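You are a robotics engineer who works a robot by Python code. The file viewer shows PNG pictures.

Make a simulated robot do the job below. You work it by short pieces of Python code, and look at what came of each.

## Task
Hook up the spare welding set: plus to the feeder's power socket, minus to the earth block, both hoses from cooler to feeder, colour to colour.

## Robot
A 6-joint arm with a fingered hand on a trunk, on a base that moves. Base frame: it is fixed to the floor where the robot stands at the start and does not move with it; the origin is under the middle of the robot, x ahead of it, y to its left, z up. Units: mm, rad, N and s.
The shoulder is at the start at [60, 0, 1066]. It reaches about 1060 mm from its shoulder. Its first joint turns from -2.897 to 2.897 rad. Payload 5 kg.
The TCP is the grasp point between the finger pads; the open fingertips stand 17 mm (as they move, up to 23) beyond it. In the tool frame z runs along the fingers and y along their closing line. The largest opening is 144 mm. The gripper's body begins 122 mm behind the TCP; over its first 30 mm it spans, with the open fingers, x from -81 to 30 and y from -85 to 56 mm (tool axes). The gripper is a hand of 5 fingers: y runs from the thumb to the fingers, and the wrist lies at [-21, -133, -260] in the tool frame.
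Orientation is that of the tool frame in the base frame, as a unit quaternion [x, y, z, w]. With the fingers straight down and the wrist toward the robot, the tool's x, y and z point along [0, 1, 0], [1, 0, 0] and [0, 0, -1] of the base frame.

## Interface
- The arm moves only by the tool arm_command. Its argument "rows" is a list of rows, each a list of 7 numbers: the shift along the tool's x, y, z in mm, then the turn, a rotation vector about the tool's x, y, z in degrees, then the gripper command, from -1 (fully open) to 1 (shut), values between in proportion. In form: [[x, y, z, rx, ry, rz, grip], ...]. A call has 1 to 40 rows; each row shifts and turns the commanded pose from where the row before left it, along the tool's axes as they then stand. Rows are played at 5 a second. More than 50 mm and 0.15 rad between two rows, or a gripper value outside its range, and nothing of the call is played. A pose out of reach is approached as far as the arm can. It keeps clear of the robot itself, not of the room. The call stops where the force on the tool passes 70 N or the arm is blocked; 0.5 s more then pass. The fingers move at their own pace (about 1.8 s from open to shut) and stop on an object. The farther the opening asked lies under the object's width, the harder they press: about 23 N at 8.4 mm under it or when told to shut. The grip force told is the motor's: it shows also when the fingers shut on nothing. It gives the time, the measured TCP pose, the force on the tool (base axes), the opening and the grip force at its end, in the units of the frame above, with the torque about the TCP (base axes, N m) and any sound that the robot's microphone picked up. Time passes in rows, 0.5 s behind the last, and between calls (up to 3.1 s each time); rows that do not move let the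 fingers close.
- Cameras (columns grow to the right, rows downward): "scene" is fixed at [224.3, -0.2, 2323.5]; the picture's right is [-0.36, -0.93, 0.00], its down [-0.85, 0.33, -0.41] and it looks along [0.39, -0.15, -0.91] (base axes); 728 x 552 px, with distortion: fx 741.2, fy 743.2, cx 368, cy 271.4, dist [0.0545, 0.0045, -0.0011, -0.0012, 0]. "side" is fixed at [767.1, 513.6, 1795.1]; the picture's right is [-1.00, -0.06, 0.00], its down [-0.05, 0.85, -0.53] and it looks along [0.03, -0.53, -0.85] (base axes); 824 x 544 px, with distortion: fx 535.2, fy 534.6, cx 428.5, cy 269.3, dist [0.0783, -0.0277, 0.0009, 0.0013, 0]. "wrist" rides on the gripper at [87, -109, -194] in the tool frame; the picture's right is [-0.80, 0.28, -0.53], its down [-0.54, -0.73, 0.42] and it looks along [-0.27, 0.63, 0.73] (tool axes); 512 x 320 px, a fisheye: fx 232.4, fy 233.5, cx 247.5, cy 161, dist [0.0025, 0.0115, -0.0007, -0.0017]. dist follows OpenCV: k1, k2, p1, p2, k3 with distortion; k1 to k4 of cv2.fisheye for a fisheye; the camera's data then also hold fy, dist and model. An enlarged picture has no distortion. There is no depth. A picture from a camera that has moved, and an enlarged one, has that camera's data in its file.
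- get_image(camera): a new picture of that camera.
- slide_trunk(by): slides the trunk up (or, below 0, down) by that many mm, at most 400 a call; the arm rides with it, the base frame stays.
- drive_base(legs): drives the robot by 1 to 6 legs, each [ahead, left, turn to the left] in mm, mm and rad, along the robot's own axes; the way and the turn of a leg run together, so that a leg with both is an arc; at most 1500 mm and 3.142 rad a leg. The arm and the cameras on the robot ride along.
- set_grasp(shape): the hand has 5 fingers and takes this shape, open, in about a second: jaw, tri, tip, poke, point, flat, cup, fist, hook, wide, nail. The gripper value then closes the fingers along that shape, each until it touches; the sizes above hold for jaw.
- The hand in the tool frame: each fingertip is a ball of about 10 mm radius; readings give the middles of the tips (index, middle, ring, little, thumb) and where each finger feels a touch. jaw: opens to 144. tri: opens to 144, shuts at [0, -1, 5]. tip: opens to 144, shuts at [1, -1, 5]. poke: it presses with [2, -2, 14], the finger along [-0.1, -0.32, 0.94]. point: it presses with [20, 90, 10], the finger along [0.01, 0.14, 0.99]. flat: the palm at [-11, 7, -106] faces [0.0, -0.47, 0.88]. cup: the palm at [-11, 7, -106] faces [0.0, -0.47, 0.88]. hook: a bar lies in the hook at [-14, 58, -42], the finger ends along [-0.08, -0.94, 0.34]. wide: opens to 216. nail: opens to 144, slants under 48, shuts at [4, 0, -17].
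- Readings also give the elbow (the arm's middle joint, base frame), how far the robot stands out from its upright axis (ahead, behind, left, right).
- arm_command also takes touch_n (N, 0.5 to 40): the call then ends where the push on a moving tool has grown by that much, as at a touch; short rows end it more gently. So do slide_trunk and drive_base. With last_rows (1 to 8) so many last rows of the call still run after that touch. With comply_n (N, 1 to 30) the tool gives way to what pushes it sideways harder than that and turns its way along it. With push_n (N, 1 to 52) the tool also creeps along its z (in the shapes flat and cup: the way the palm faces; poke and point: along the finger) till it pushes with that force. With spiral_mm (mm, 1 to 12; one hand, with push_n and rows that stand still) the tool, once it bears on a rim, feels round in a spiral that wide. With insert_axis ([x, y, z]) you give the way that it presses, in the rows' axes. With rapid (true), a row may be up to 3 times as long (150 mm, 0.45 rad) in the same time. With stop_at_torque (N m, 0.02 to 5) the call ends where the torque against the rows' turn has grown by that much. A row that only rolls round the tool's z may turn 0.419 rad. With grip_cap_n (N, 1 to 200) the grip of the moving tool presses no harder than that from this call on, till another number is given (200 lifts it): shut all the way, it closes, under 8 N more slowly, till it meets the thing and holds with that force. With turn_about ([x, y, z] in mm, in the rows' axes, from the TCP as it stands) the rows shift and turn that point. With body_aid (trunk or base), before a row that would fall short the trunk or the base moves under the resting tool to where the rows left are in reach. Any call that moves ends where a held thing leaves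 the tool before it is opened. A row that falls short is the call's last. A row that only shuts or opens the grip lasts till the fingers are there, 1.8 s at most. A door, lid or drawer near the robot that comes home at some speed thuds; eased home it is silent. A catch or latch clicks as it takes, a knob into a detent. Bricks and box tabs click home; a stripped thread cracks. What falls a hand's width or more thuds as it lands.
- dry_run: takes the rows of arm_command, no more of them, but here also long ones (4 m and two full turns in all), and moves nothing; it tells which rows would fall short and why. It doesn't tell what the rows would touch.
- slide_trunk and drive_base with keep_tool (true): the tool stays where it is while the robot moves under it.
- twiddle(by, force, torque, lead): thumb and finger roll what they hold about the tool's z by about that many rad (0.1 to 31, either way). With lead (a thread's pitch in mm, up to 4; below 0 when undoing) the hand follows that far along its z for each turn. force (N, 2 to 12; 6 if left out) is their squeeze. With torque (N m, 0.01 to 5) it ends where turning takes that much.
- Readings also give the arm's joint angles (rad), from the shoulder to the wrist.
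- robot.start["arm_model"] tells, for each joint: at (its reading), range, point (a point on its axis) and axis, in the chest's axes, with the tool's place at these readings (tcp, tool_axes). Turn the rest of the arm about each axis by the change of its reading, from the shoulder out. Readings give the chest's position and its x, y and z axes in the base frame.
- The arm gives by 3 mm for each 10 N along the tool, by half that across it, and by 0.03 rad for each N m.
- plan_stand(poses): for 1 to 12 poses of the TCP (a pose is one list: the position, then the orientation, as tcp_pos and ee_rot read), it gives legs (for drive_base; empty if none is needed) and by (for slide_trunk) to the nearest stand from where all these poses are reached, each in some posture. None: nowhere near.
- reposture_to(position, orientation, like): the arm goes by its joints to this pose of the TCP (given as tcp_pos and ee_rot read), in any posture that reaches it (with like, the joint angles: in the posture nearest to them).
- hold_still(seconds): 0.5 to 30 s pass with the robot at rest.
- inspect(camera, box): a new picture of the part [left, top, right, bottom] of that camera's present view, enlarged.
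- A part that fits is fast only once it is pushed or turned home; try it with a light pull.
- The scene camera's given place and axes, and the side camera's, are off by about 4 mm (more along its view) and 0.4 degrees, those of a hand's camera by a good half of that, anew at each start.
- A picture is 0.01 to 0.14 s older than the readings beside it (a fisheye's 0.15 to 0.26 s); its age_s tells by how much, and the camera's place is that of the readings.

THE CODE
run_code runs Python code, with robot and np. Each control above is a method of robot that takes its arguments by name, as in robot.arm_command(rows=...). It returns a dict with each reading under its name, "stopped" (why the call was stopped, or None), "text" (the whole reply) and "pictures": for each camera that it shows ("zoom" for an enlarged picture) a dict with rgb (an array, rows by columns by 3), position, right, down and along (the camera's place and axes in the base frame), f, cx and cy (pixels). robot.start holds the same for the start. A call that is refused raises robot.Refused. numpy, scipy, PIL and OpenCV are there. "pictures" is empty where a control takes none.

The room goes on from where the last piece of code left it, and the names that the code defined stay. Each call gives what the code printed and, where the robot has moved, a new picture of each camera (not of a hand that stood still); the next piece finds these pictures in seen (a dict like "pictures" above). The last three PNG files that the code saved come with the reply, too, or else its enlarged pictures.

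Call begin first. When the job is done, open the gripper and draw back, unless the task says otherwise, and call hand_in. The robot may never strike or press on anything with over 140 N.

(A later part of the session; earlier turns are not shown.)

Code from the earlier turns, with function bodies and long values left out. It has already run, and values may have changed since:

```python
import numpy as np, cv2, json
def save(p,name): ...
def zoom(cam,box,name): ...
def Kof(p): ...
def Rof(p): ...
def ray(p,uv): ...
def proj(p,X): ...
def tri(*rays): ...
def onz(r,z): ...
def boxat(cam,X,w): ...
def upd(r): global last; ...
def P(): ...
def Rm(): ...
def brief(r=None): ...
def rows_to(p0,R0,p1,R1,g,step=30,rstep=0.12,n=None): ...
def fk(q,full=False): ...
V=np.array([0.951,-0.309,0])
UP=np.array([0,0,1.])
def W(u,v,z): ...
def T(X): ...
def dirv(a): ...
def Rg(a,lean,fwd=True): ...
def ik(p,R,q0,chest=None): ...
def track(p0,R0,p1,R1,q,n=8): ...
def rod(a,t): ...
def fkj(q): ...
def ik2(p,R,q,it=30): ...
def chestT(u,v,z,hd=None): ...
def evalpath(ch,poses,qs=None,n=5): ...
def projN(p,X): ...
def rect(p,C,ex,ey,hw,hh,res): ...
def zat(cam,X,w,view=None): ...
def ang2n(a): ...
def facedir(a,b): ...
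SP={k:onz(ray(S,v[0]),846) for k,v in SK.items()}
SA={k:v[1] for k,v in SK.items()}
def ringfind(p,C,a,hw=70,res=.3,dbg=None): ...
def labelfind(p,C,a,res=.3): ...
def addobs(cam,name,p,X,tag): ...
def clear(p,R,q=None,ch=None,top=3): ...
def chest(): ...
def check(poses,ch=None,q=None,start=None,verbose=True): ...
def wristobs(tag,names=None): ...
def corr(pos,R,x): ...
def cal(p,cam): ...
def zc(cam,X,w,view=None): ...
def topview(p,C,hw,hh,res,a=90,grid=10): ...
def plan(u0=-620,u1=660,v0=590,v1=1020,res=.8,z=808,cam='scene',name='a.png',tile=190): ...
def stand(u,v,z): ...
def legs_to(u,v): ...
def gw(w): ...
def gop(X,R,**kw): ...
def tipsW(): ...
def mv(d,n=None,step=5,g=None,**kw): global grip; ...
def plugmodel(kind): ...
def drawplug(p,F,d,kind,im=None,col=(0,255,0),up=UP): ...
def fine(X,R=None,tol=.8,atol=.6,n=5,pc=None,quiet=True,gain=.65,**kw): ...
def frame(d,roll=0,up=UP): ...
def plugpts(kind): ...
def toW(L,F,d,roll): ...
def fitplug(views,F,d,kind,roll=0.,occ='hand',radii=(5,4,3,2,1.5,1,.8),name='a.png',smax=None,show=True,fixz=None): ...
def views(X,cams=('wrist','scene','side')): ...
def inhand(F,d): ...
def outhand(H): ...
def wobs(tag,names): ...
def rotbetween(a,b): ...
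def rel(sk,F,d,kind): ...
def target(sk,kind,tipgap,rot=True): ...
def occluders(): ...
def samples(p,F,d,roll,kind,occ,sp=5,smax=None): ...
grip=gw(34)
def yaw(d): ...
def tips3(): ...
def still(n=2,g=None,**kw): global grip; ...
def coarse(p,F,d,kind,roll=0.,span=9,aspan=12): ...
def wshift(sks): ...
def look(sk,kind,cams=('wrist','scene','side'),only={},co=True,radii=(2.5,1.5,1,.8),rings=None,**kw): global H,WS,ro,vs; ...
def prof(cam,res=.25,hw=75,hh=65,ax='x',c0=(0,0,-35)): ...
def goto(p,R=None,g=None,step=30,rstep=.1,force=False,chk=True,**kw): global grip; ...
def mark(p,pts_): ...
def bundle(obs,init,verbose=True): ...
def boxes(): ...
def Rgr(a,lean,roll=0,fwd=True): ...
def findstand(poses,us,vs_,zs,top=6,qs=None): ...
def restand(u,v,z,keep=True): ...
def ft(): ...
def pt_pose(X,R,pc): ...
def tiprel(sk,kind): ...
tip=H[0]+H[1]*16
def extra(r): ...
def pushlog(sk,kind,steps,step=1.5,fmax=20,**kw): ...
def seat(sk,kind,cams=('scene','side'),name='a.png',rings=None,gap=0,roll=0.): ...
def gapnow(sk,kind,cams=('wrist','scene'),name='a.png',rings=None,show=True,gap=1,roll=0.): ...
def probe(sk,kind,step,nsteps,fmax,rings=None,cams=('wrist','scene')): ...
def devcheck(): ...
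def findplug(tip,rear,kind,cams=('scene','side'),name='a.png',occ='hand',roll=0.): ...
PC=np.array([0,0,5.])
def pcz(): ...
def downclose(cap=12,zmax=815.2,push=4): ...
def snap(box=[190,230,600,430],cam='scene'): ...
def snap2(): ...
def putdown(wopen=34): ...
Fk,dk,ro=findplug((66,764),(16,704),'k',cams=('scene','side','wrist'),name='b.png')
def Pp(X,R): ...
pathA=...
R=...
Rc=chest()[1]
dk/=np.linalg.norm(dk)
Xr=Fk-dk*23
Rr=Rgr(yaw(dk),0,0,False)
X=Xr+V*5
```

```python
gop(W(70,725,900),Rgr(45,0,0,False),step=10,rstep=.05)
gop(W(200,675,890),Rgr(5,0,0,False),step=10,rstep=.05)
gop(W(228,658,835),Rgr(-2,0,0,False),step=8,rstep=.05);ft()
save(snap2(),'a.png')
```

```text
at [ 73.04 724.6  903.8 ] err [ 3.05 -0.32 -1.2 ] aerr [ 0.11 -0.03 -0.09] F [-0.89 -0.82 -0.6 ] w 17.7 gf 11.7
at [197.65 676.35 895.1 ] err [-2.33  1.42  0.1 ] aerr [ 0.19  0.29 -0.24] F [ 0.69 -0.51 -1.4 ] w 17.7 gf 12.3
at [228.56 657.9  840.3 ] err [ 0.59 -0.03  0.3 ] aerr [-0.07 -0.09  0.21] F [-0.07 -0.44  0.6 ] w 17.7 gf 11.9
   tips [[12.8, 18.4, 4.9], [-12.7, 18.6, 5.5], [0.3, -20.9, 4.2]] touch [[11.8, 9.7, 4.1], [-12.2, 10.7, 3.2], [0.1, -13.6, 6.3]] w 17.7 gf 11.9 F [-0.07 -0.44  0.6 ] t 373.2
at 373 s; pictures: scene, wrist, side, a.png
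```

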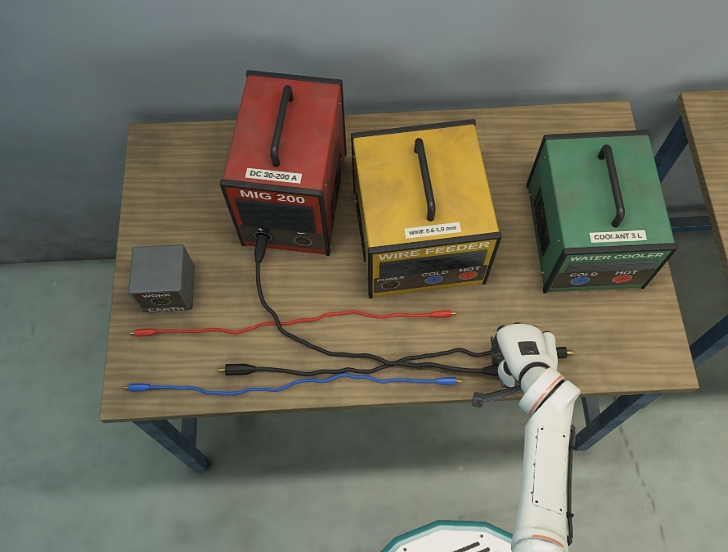

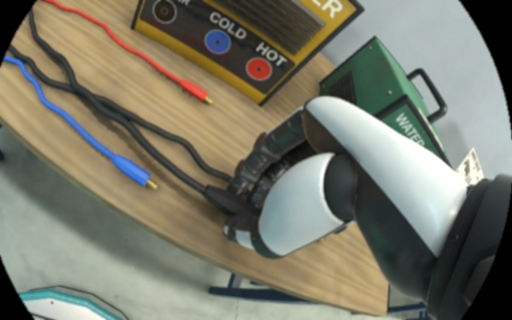

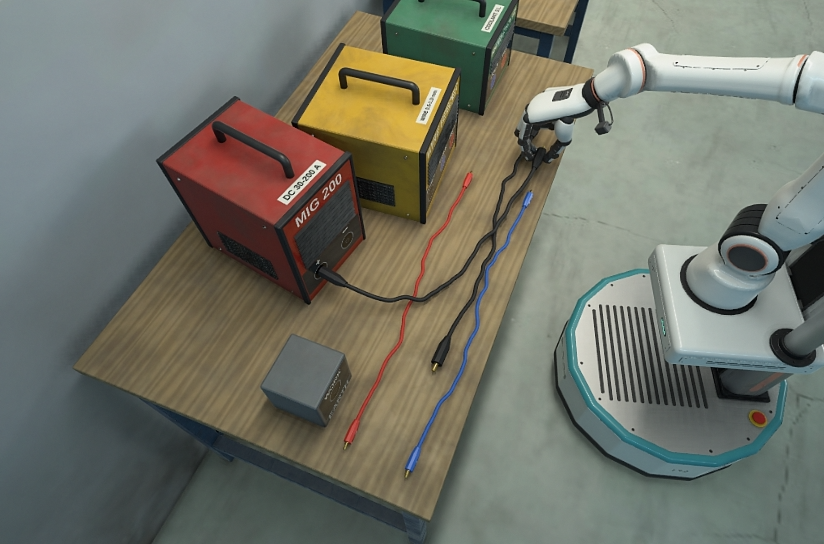

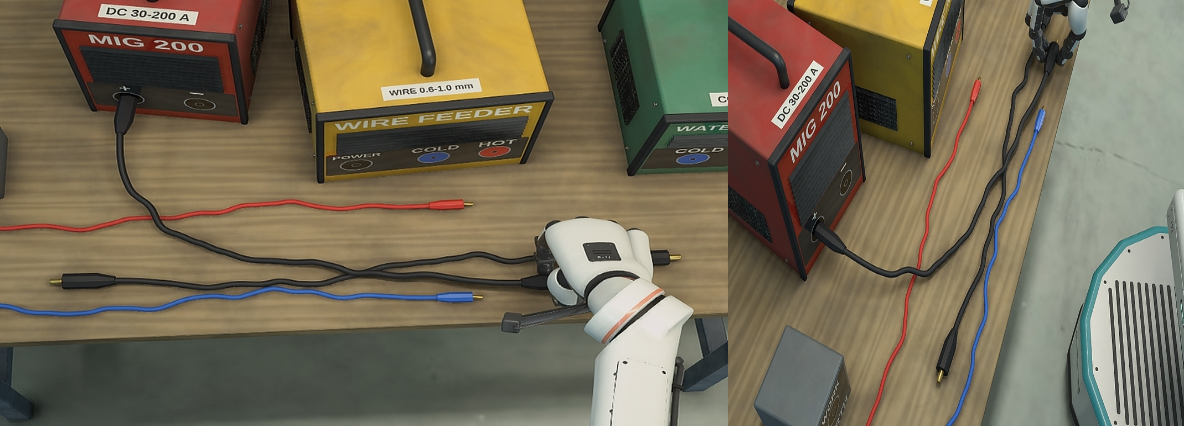

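```python
ims=putdown(34)
mv(UP*50,step=6)
gop(W(330,680,960),Rgr(10,0,0,False))
plan(-50,450,570,850,res=.45,name='a.png')
```

```text
at [228.68 657.2  818.4 ] F [-0.6  -0.09 -0.4 ] w 17.9 gf 12.0 stop stopped in row 14: the force on the tool changed by as much as was asked; the commanded pose now lies on the row's line, as far along as the tool got
   tips [[12.8, 18.4, 4.9], [-12.7, 17.9, 4.7], [0.0, -20.2, 4.1]] touch [[11.9, 9.0, 3.6], [-12.6, 11.4, 2.3], [1.0, -12.8, 5.5]] w 17.9 gf 12.0 F [-0.6  -0.09 -0.4 ] t 376.5
   tips [[13.4, 26.6, 4.4], [-13.0, 26.5, 5.9], [-0.5, -29.0, 3.5]] touch [[5.0, -33.6, 17.6]] w 34.5 gf 0.0 F [0.06 0.13 1.3 ] t 379.5
at [227.23 657.15 867.5 ] F [-0.44 -0.25  0.5 ] w 34.4 gf 0.0 stop None
at [330.12 681.22 964.9 ] err [ 0.16  1.3  -0.1 ] aerr [-0.16 -0.04  0.46] F [ 0.03 -0.41 -0.7 ] w 34.4 gf 0.0
at 383 s; pictures: scene, wrist, side, a.png
```

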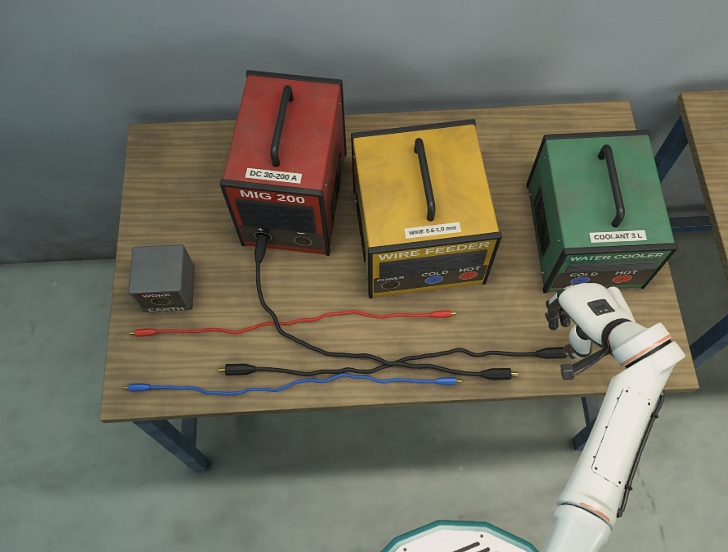

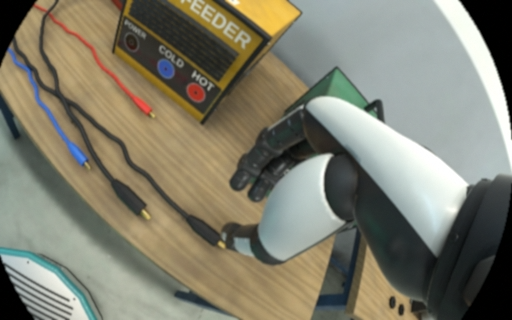

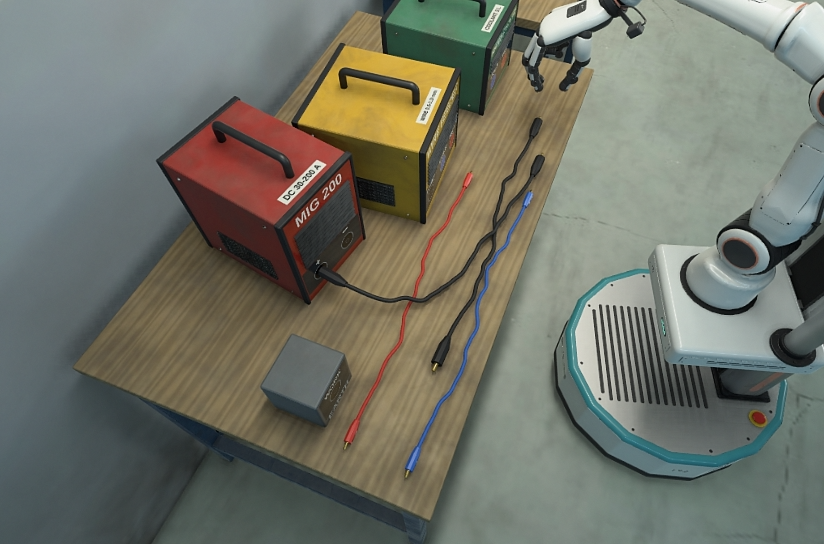

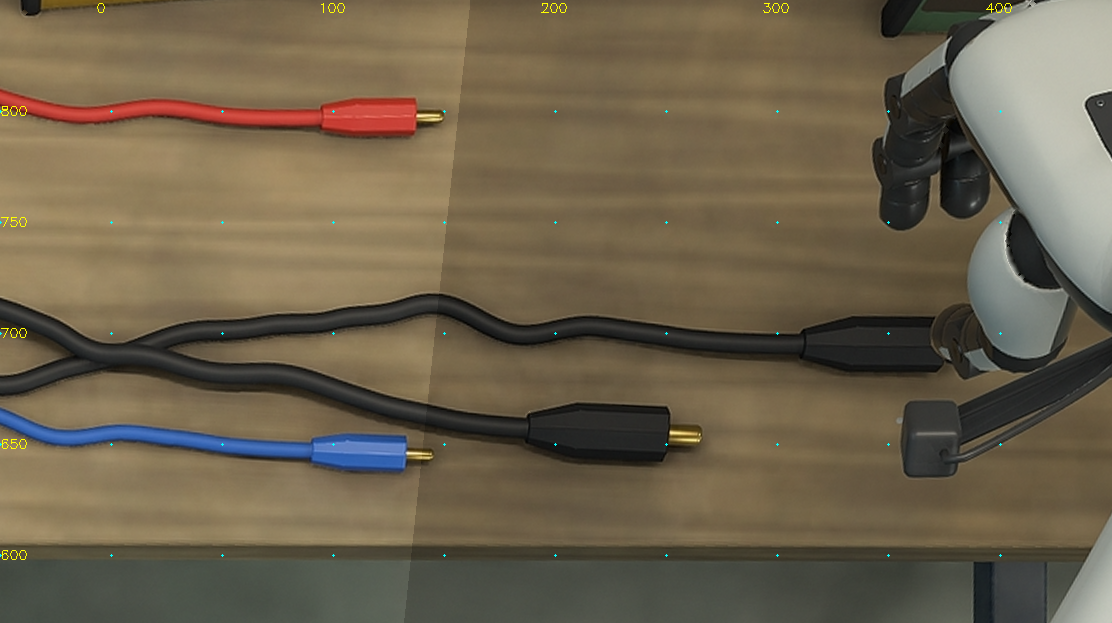

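```python
Fk,dk,ro=findplug((266,654),(187,657),'k',name='b.png')
dk[2]=0;dk/=np.linalg.norm(dk);Xk=Fk-dk*37;Rk=Rgr(yaw(dk),3,1)
nP=dirv(SA['power'])
pathA=[Pp(Xk+UP*90,Rk),Pp(Xk+UP*2,Rk),Pp(W(180,665,930),Rgr(15,3,2)),Pp(W(60,700,930),Rgr(65,10,2)),Pp(SP['power']-nP*90,Rgr(94,33,2)),Pp(SP['power']-nP*39,Rgr(96,3,2))]
def trystand(st,path,q0=[.2,.4,0,1.5,-1.2,1.7,1.6]):
    ch=stand(*st);s,m,e,o=evalpath(ch,path[:1],qs=q0,n=8);print(st);return check(path,ch=ch,q=o[0],start=path[0])
for st in [(100,200,950),(100,230,1000),(0,170,980)]: trystand(st,pathA)
```

```text
fit F [248.15 653.56 811.84] yaw -2.0 pitch -0.5 roll 10.0 good 0.99
(100, 200, 950)
  to [211. 655. 907.] smin 0.28 marg 0.50 err 0.0 (86, 'wr', 'feedg') [ 0.49  0.32  0.    1.62 -1.02  2.36  2.14]
  to [211. 655. 819.] smin 0.32 marg 0.65 err 0.0 (18, 'fore', 'feedg') [ 0.49  0.41  0.    1.72 -0.82  2.05  2.36]
  to [180. 665. 935.] smin 0.27 marg 0.44 err 0.0 (35, 'fore', 'feedg') [ 0.35  0.28  0.    1.61 -1.18  2.43  1.92]
  to [ 59. 699. 935.] smin 0.29 marg 0.52 err 0.0 (76, 'cam', 'feedh') [-0.08  0.12  0.    1.83 -1.22  2.    1.88]
  to [ 14. 758. 864.] smin 0.40 marg 0.32 err 0.1 (73, 'litP', 'table') [-0.23  0.03  0.    2.25 -1.4   1.23  2.54]
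  to [ 10. 811. 865.] smin 0.36 marg 0.49 err 0.2 (4, 'idxK', 'feedg') [-0.09  0.36  0.    1.67 -1.16  1.61  1.64]
(100, 230, 1000)
  to [211. 655. 907.] smin 0.35 marg 0.69 err 0.0 (86, 'wr', 'feedg') [ 0.5   0.29  0.    1.79 -0.87  2.12  2.3 ]
  to [211. 655. 819.] smin 0.37 marg 0.53 err 0.0 (18, 'fore', 'feedg') [ 0.5   0.41  0.    1.86 -0.72  1.85  2.47]
  to [180. 665. 935.] smin 0.34 marg 0.61 err 0.0 (35, 'fore', 'feedg') [ 0.36  0.24  0.    1.79 -1.01  2.19  2.11]
  to [ 59. 699. 935.] smin 0.36 marg 0.50 err 0.0 (76, 'cam', 'feedh') [-0.11  0.1   0.    1.99 -1.14  1.85  2.04]
  to [ 14. 758. 864.] smin 0.38 marg 0.20 err 0.2 (73, 'litP', 'table') [-0.27  0.07  0.    2.36 -1.44  1.17  2.73]
  to [ 10. 811. 865.] smin 0.38 marg 0.36 err 0.2 (4, 'idxK', 'feedg') [-0.11  0.35  0.    1.82 -1.13  1.49  1.79]
(0, 170, 980)
  to [211. 655. 907.] smin 0.26 marg 0.55 err 0.0 (86, 'wr', 'feedg') [ 0.64  0.5   0.    1.44 -1.08  2.32  2.02]
  to [211. 655. 819.] smin 0.29 marg 0.69 err 0.0 (18, 'fore', 'feedg') [ 0.64  0.59  0.    1.52 -0.91  2.04  2.23]
  to [180. 665. 935.] smin 0.27 marg 0.56 err 0.0 (35, 'fore', 'feedg') [ 0.52  0.42  0.    1.49 -1.19  2.31  1.85]
  to [ 59. 699. 935.] smin 0.30 marg 0.55 err 0.0 (76, 'cam', 'feedh') [ 0.14  0.15  0.    1.86 -1.19  1.76  1.87]
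  to [ 14. 758. 864.] smin 0.32 marg 0.26 err 0.1 (73, 'litP', 'table') [ 0.04  0.06  0.    2.31 -1.5   0.96  2.62]
  to [ 10. 811. 865.] smin 0.36 marg 0.44 err 0.2 (4, 'idxK', 'feedg') [ 0.1   0.39  0.    1.71 -1.15  1.41  1.63]
at 383 s; pictures: b.png
```

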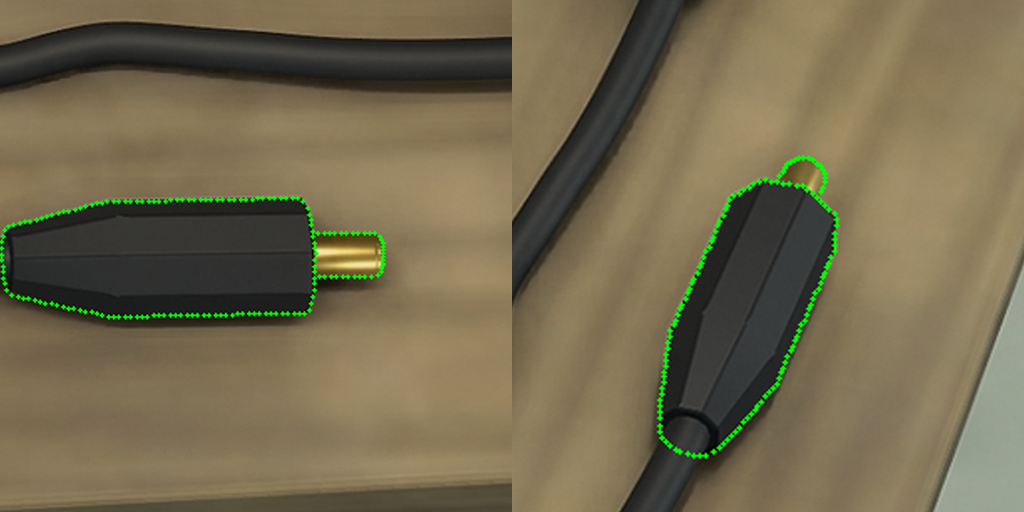

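```python
gop(W(250,700,1000),Rgr(150,3,0))
gop(W(210,690,1000),Rgr(90,3,0))
restand(100,215,980)
gop(W(210,660,980),Rgr(40,3,0))
gop(Xk+UP*100,Rk)
gop(Xk+UP*45,Rk,g=gw(32),step=10)
X=Xk.copy();X[2]=835;fine(X,Rk,tol=.8,touch_n=5)
v=zc('wrist',Fk-dk*20,110);save(drawplug(v,Fk,dk,'k'),'a.png');print(tips3())
```

```text
at [ 250.83  700.35 1005.  ] err [0.63 0.57 0.01] aerr [ 0.3  -0.09 -0.53] F [-0.22  0.03  1.  ] w 34.4 gf 0.1
at [ 210.36  688.99 1005.7 ] err [ 0.39 -0.66  0.71] aerr [-0.19 -0.13 -0.08] F [-0.25  0.13 -0.7 ] w 34.4 gf 0.1
trunk None
base None
chest [ 98.11 214.51 980.1 ] tcp [ 210.45  688.71 1004.7 ] [ 0.3  -0.18  0.    2.01 -1.14  1.58  1.3 ]
at [208.63 660.67 985.8 ] err [-1.15  0.92  0.81] aerr [-0.12 -0.13  0.17] F [-0.03 -0.22  0.4 ] w 34.4 gf 0.1
at [210.72 652.94 915.8 ] err [-0.19 -2.02 -1.03] aerr [ 0.03  0.19 -0.2 ] F [ 0.13 -0.06 -0.6 ] w 34.4 gf 0.0
at [210.33 655.44 862.2 ] err [-0.59  0.48  0.37] aerr [ 0.02  0.19 -0.05] F [ 0.26  1.14 -1.  ] w 33.0 gf 0.1
fine: err [-0.06 -0.18  0.01] aerr [ 0.11  0.12 -0.04] F [ 0.32 -0.   -0.7 ] n 3
[[222.2, 628.1, 836.1], [197.2, 629.1, 835.3], [211.4, 681.4, 836.2]]
at 401 s; pictures: scene, wrist, side, a.png
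```

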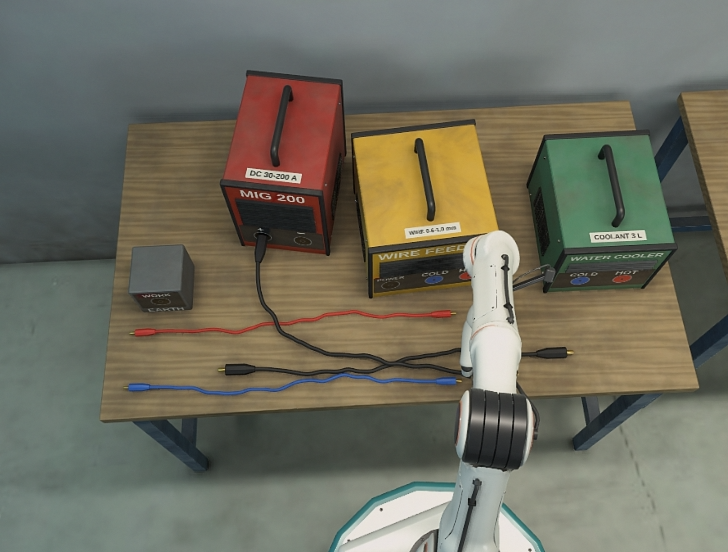

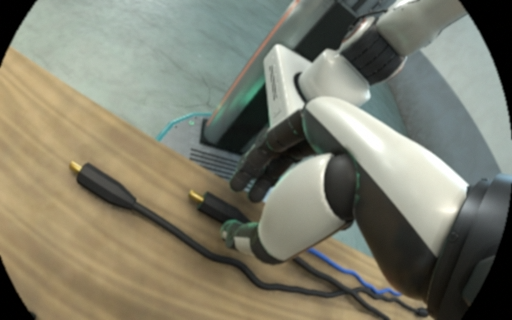

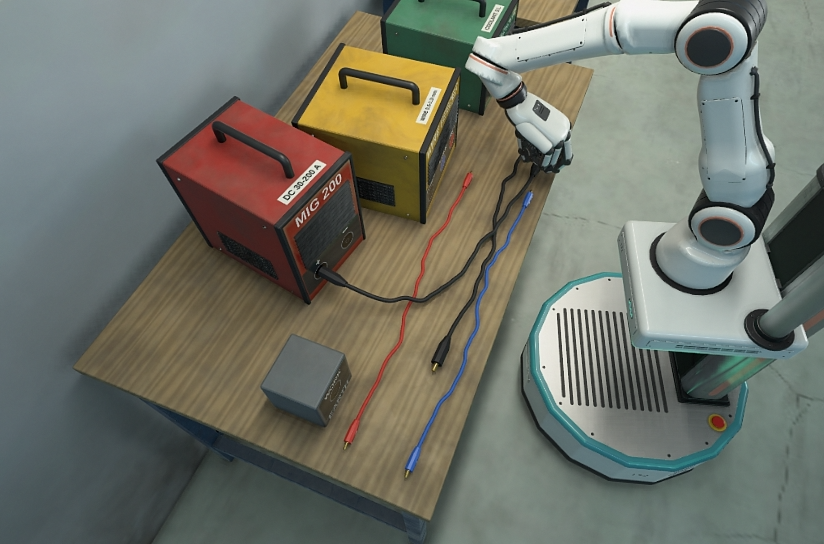

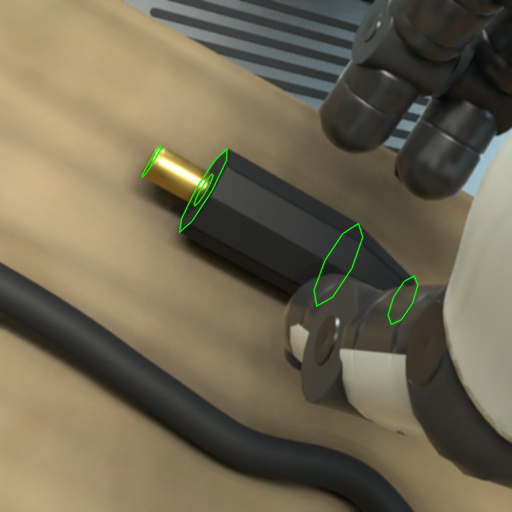

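```python
if downclose():
    H=inhand(Fk,dk);mv(UP*25,step=4);ft();ro=0.
    look(None,'k',('wrist',))
```

```text
at [212.59 654.29 818.1 ] F [0.03 0.22 0.  ] w 33.0 gf 0.1 stop stopped in row 14: the force on the tool changed by as much as was asked; the commanded pose now lies on the row's line, as far along as the tool got
[[224.0, 627.6, 814.2], [198.9, 628.6, 813.4], [213.1, 680.9, 814.3]]
   tips [[12.1, 26.2, 4.9], [-13.0, 26.1, 4.5], [-0.6, -26.7, 3.4]] touch [] w 33.0 gf 0.1 F [0.03 0.22 0.  ] t 404.6
pinch z 812.6
[[225.6, 636.3, 812.4], [200.0, 638.3, 812.0], [213.6, 675.7, 813.1]] None
   tips [[13.2, 18.0, 6.2], [-12.4, 16.9, 5.3], [-0.1, -20.9, 4.3]] touch [[13.0, 10.6, 7.5], [-11.5, 10.4, 6.7], [1.0, -14.5, 6.2]] w 17.1 gf 12.4 F [-0.28  0.86  1.7 ] t 406.9
at [209.87 653.61 843.9 ] F [-0.79 -0.47 -0.7 ] w 17.0 gf 12.0 stop None
   tips [[13.2, 18.0, 6.2], [-12.2, 17.5, 6.0], [-0.1, -20.9, 4.3]] touch [[12.8, 11.4, 5.5], [-11.1, 9.4, 6.7], [-0.3, -11.9, 2.7]] w 17.0 gf 12.0 F [-0.79 -0.47 -0.7 ] t 408.7
  wshift [0. 0. 0.] []
fit F [246.52 653.28 837.25] yaw -1.4 pitch 2.2 roll 6.4 good 0.97
  H [36.24 -0.96  8.06] [-0.61  0.49]
at 409 s; pictures: scene, wrist, side, a.png
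```

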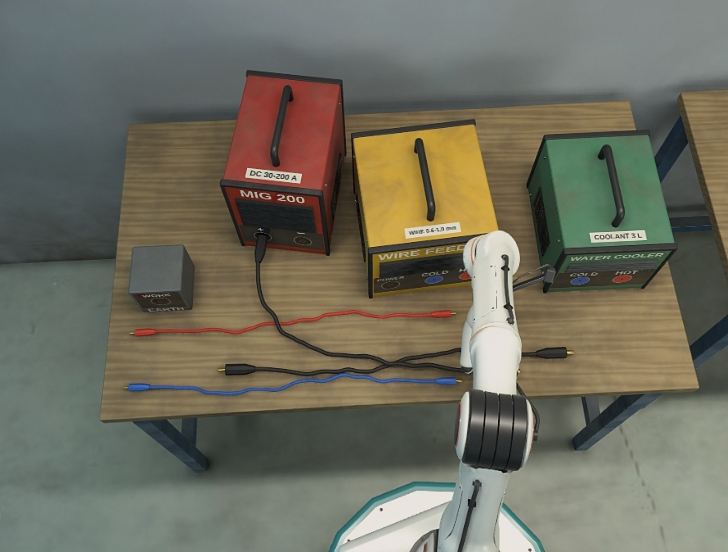

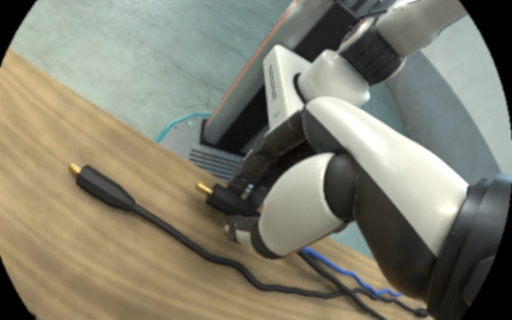

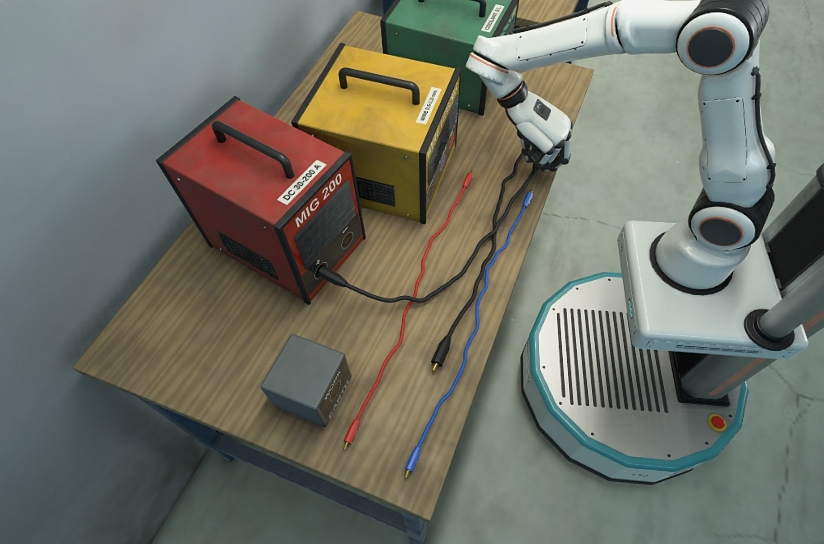

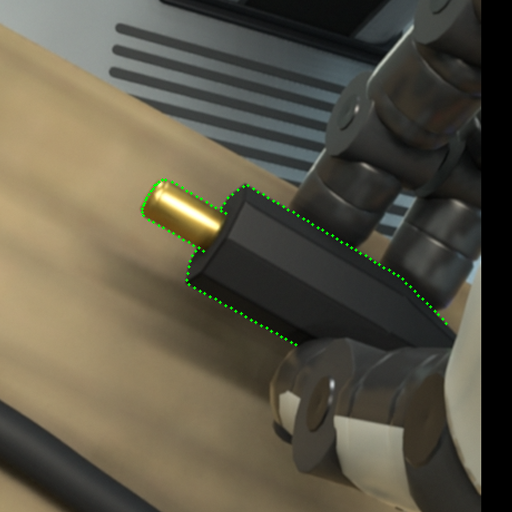

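```python
gop(W(200,660,930),Rgr(8,3,1),step=12,rstep=.05)
gop(W(70,705,950),Rgr(60,8,2),step=12,rstep=.05)
gop(SP['power']-nP*92+UP*40,Rgr(90,25,2),step=12,rstep=.05)
gop(SP['power']-nP*85+UP*3,Rgr(94,33,2),step=8,rstep=.05);ft()
look('power','k',rings=['power','fcold','fhot'])
```

```text
at [200.62 659.44 934.6 ] err [ 0.91 -0.54 -0.39] aerr [ 0.16 -0.14  0.16] F [-0.73 -0.34 -1.2 ] w 17.2 gf 12.1
at [ 69.04 704.9  953.5 ] err [-0.46  0.49 -1.45] aerr [-0.1  -0.19  0.06] F [-0.13 -0.25 -1.8 ] w 18.1 gf 11.9
at [ 14.88 757.01 905.2 ] err [0.94 0.51 0.68] aerr [ 0.1   0.14 -0.21] F [ 0.22 -0.03 -1.  ] w 18.1 gf 12.3
at [ 15.14 761.4  866.6 ] err [ 1.51 -1.47 -0.58] aerr [-0.03 -0.28 -0.21] F [ 0.19 -0.25 -1.1 ] w 18.6 gf 12.0
   tips [[13.1, 17.4, 5.4], [-11.8, 15.9, 5.8], [-0.4, -21.7, 3.7]] touch [[12.9, 9.9, 6.3], [-10.0, 8.1, 6.3], [-0.3, -12.7, 2.6]] w 18.6 gf 12.0 F [ 0.19 -0.25 -1.1 ] t 419.8
  wshift [ 0.78 -0.22  0.38] ['power', 'fcold', 'fhot']
fit F [ 11.64 794.4  879.96] yaw 94.2 pitch 30.3 roll 10.3 good 0.99
  H [35.1  -1.49  7.48] [0.8  2.61]
  tip right 0.2 up 28.0 ahead -42.3 | face right 0.2 up 20.0 ahead -56.1 | dir right 0.1 up 30.3 deg
at 420 s; pictures: scene, wrist, side, a.png
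```

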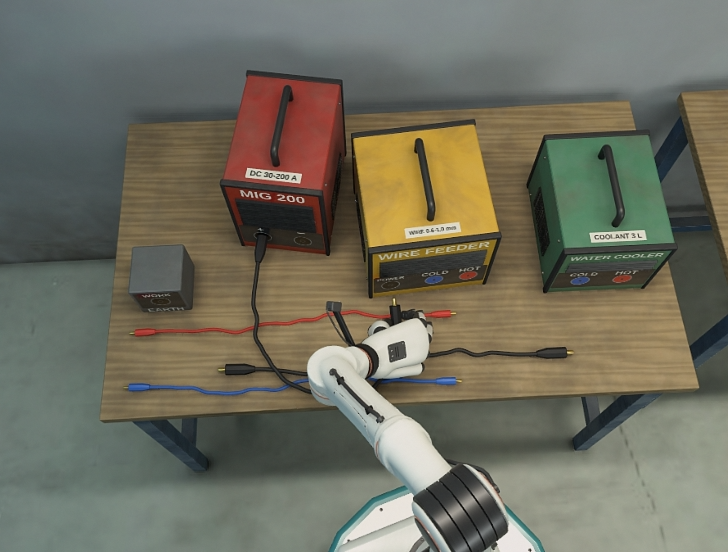

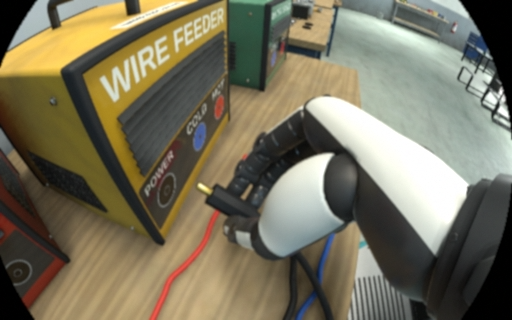

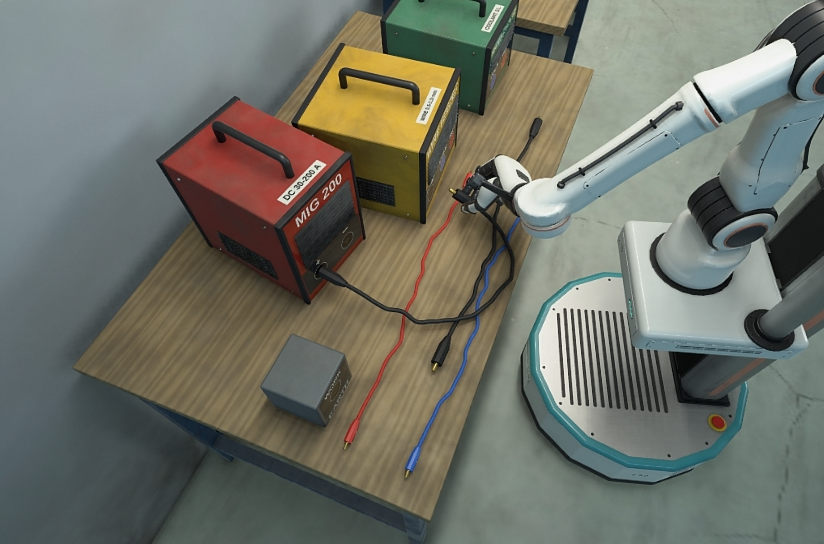

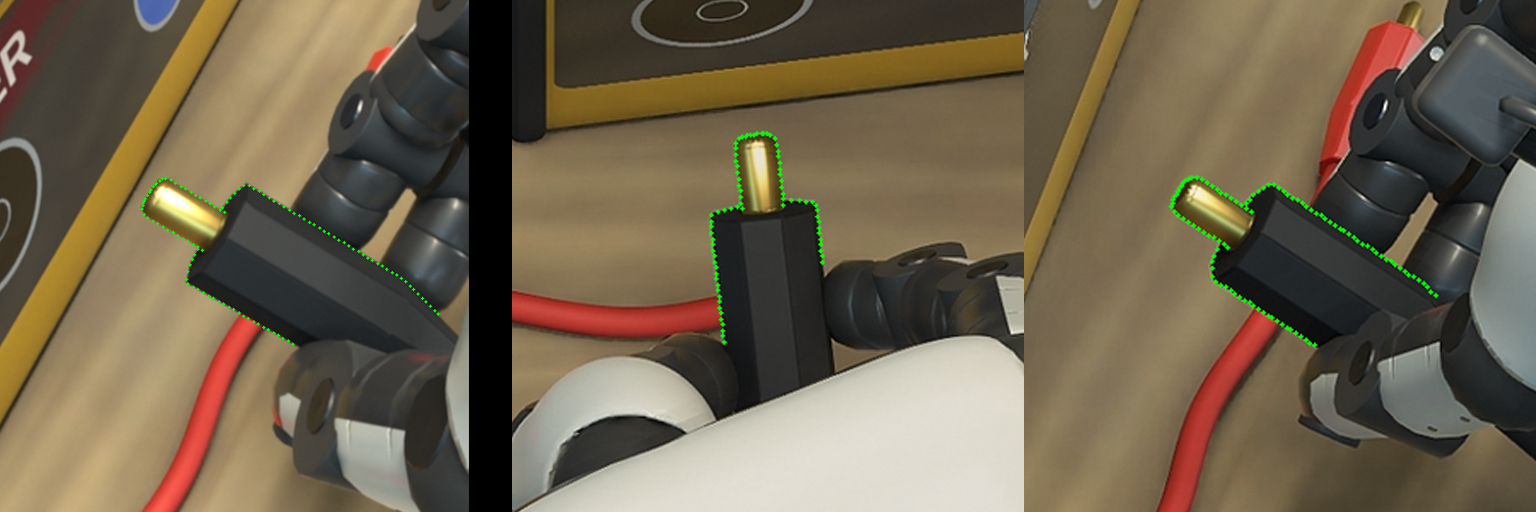

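```python
def lookw(sk,kind,wz=.25,name='a.png'):
    "wrist only; depth along the ray mostly kept from the last full fit"
    global H,ro
    Hp=H;pin=plugmodel(kind)['pin'];F,d=outhand(H);vs=views(F+d*3,('wrist',))
    F,d=coarse(vs[0],F,d,kind,ro,span=3,aspan=3)
    F,d,ro=fitplug(vs,F,d,kind,roll=ro,radii=(2,1.5,1,.8),name=name);Hn=inhand(F,d)
    cam=Rm().T@(vs[0]['position']-P());tp=Hp[0]+Hp[1]*pin;tn=Hn[0]+Hn[1]*pin;r=(tn-cam)/np.linalg.norm(tn-cam)
    t2=tn+r*((tp-tn)@r)*(1-wz);dd=Hn[1]+Hp[1];dd/=np.linalg.norm(dd);H=(t2-dd*pin,dd)
    print('  tip before',tp,'wrist only',tn,'taken',t2)
    if sk: return tiprel(sk,kind)
def lineup(sk,kind,gap,Rt,step=6):
    global R,tip
    n_=dirv(SA[sk]);R=rotbetween(Rt@H[1],n_)@Rt;tip=H[0]+H[1]*plugmodel(kind)['pin']
    goto(pt_pose(SP[sk]-n_*(gap+8),R,tip),R,step=step,rstep=.05);fine(SP[sk]-n_*gap,R,pc=tip,n=4)
def enter(sk,kind,depth=14):
    global tip
    n_=dirv(SA[sk]);tip=H[0]+H[1]*plugmodel(kind)['pin']
    fine(SP[sk]-n_*4,R,pc=tip,n=5,tol=.6,touch_n=4);tiprel(sk,kind)
    r=mv(n_*depth,step=1,touch_n=3);x=tiprel(sk,kind);print(extra(r));return x
lineup('power','k',24,Rgr(94.3,3,2));ft()
lookw('power','k')
enter('power','k');ft()
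```

```text
at [ 14.31 768.49 866.  ] err [-0.92  1.15  0.07] aerr [0.04 0.1  0.34] F [ 0.94 -0.64  0.  ] w 18.6 gf 12.0
fine: err [-0.76 -0.66 -0.78] aerr [0.15 0.12 0.45] F [-0.67 -0.85 -1.3 ] n 3
   tips [[13.0, 17.4, 5.1], [-13.0, 16.0, 4.6], [0.7, -22.4, 3.9]] touch [[13.0, 10.0, 6.3], [-11.5, 7.9, 6.5], [0.1, -12.8, 3.5]] w 16.8 gf 12.4 F [-0.67 -0.85 -1.3 ] t 426.1
fit F [ 11.67 810.99 859.57] yaw 94.2 pitch 1.8 roll 10.7 good 0.98
  tip before [51.08 -1.26  8.21] wrist only [52.08  1.13  7.37] taken [52.11  1.03  7.2 ]
  tip right 1.4 up 0.2 ahead -23.6 | face right 1.5 up -0.0 ahead -39.6 | dir right -0.2 up 1.0 deg
fine: err [-1.24 -2.15  0.35] aerr [0.15 0.12 0.45] F [-0.29 -1.04 -0.5 ] n 4
  tip right -1.4 up 0.3 ahead -6.0 | face right -1.4 up 0.1 ahead -22.0 | dir right -0.2 up 1.0 deg
at [ 11.41 799.41 865.3 ] F [ 0.63 -0.32 -1.7 ] w 17.5 gf 11.9 stop stopped in row 10: the force on the tool changed by as much as was asked; the commanded pose now lies on the row's line, as far along as the tool got
  tip right 0.5 up 0.6 ahead 1.3 | face right 0.5 up 0.4 ahead -14.7 | dir right -0.0 up 1.0 deg
["stopped in row 10: the force on the tool changed by as much as was asked; the commanded pose now lies on the row's line, as far along as the tool got"]
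   tips [[13.0, 17.4, 5.1], [-13.3, 15.8, 4.4], [0.5, -20.7, 4.0]] touch [[13.4, 10.2, 5.5], [-11.5, 7.6, 5.2], [-0.2, -13.2, 3.9]] w 17.5 gf 11.9 F [ 0.63 -0.32 -1.7 ] t 433.0
at 433 s; pictures: scene, wrist, side, a.png
```

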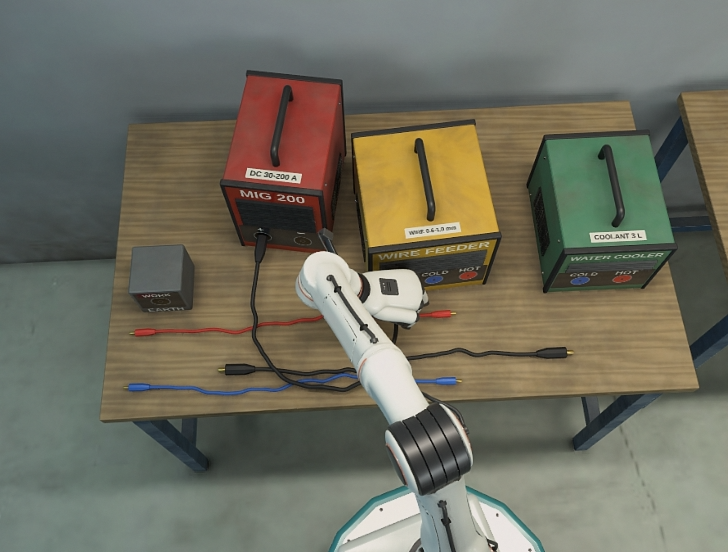

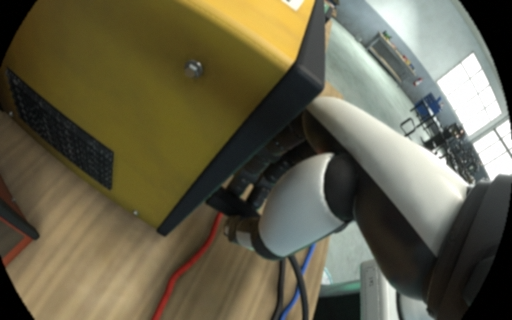

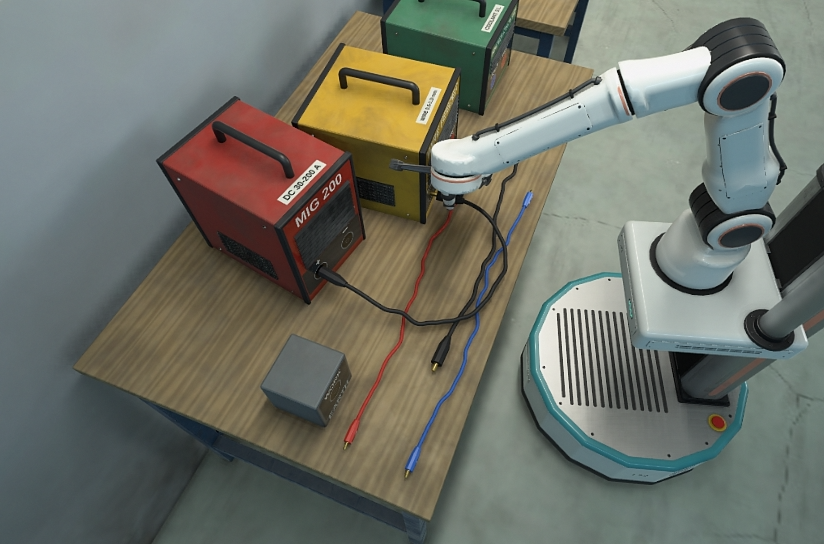

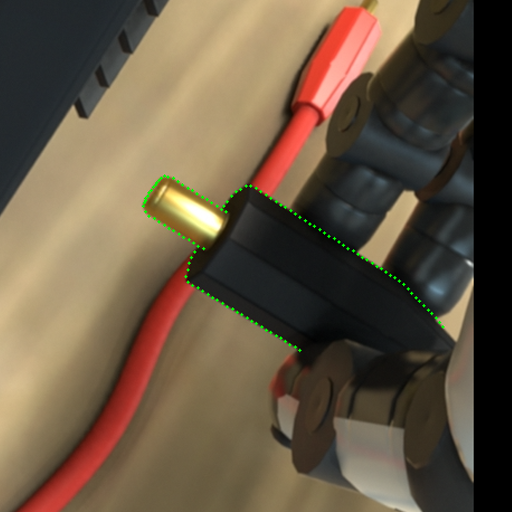

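```python
def spiral(sk,kind,push=9,w=3,cap=18,nrows=10):
    ax=Rm().T@dirv(SA[sk])
    r=upd(robot.arm_command(rows=[[0,0,0,0,0,0,grip]]*nrows,push_n=push,spiral_mm=w,insert_axis=[float(a) for a in ax],grip_cap_n=cap));print(extra(r));ft();return tiprel(sk,kind)
spiral('power','k')
```

```text
['the tool went since the first touch: [5.4, -2.3, -0.4]', 'stopped in row 10: it sank and bears again, or is held from two sides; the commanded pose is now the measured one']
   tips [[13.0, 17.4, 5.1], [-13.3, 15.8, 4.4], [-1.6, -21.2, 4.4]] touch [[12.1, 10.5, 5.9], [-12.3, 8.1, 6.4], [-0.7, -12.2, 3.3]] w 16.4 gf 18.1 F [ 0.07 -3.45  0.  ] t 437.2
  tip right 1.2 up -3.0 ahead 13.0 | face right 1.0 up -2.9 ahead -3.0 | dir right 0.7 up -0.5 deg
at 437 s; pictures: scene, wrist, side
```

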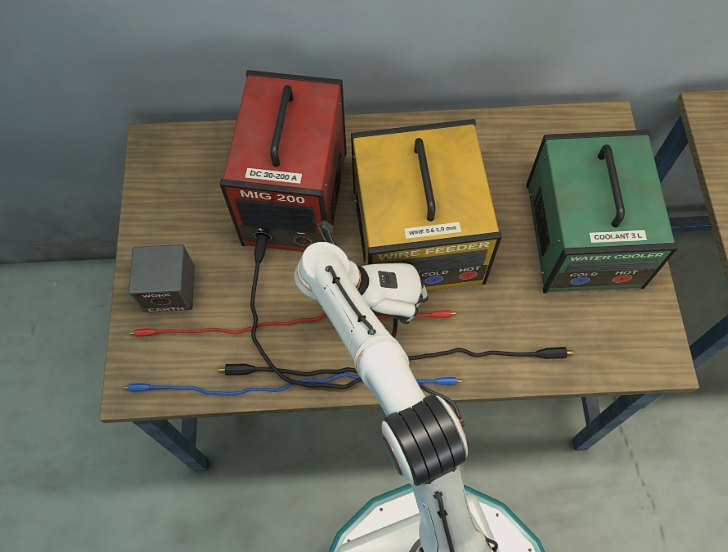

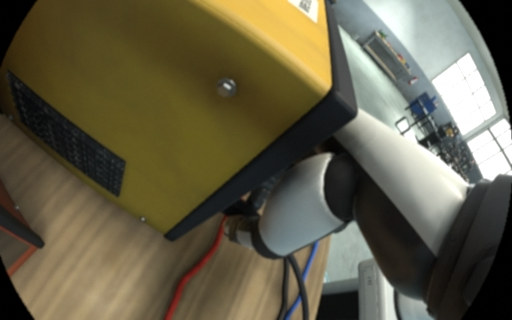

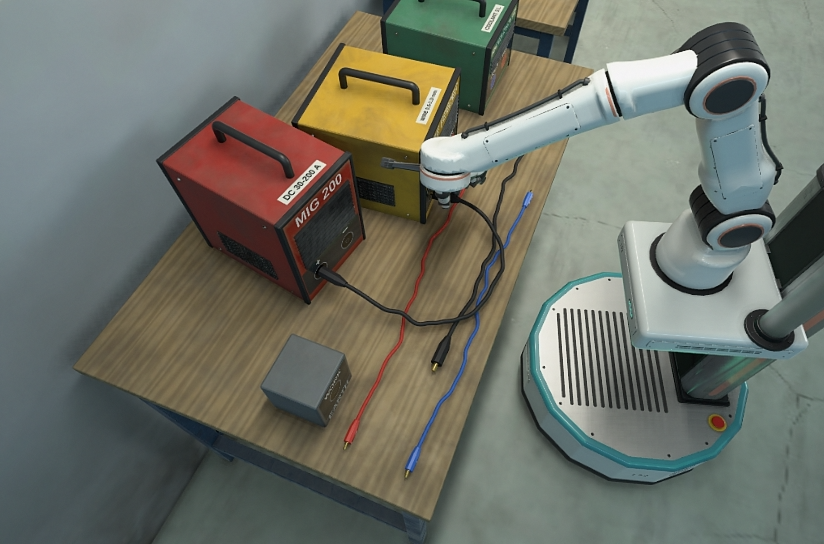

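```python
still(4,gw(38));ft()
mv(-nP*10+UP*6,step=4)
mv(-nP*20+UP*40,step=8)
gop(SP['power']-nP*110+UP*80,Rgr(100,28))
upd(robot.set_grasp(shape='tip'));still(2,gw(30))
F,d,ro,vs=seat('power','k',('wrist','scene','side'),rings=['fcold','fhot'],gap=3,roll=.15)
```

```text
tips [[13.6, 28.8, 5.0], [-12.4, 29.0, 5.2], [0.3, -31.5, 3.8]] touch [] w 38.4 gf 0.0 F [ 0.06 -0.51 -0.5 ] t 439.3
at [ 10.76 800.46 871.3 ] F [-0.06 -0.13 -0.9 ] w 38.4 gf 0.1 stop None
at [ 12.7  781.53 910.9 ] F [-0.54  0.04  0.3 ] w 38.4 gf 0.1 stop None
at [ 14.64 736.74 943.7 ] err [-1.23 -1.62 -0.7 ] aerr [ 0.04  0.12 -0.01] F [-0.79  0.16 -1.  ] w 38.4 gf 0.1
fit F [  7.19 846.6  859.6 ] yaw 93.7 pitch 2.5 roll 9.0 good 0.96
  tip right -0.1 up 0.3 ahead 12.2 | face right -0.3 up -0.4 ahead -3.7 | dir right 0.6 up 2.5 deg
at 447 s; pictures: scene, wrist, side, a.png
```

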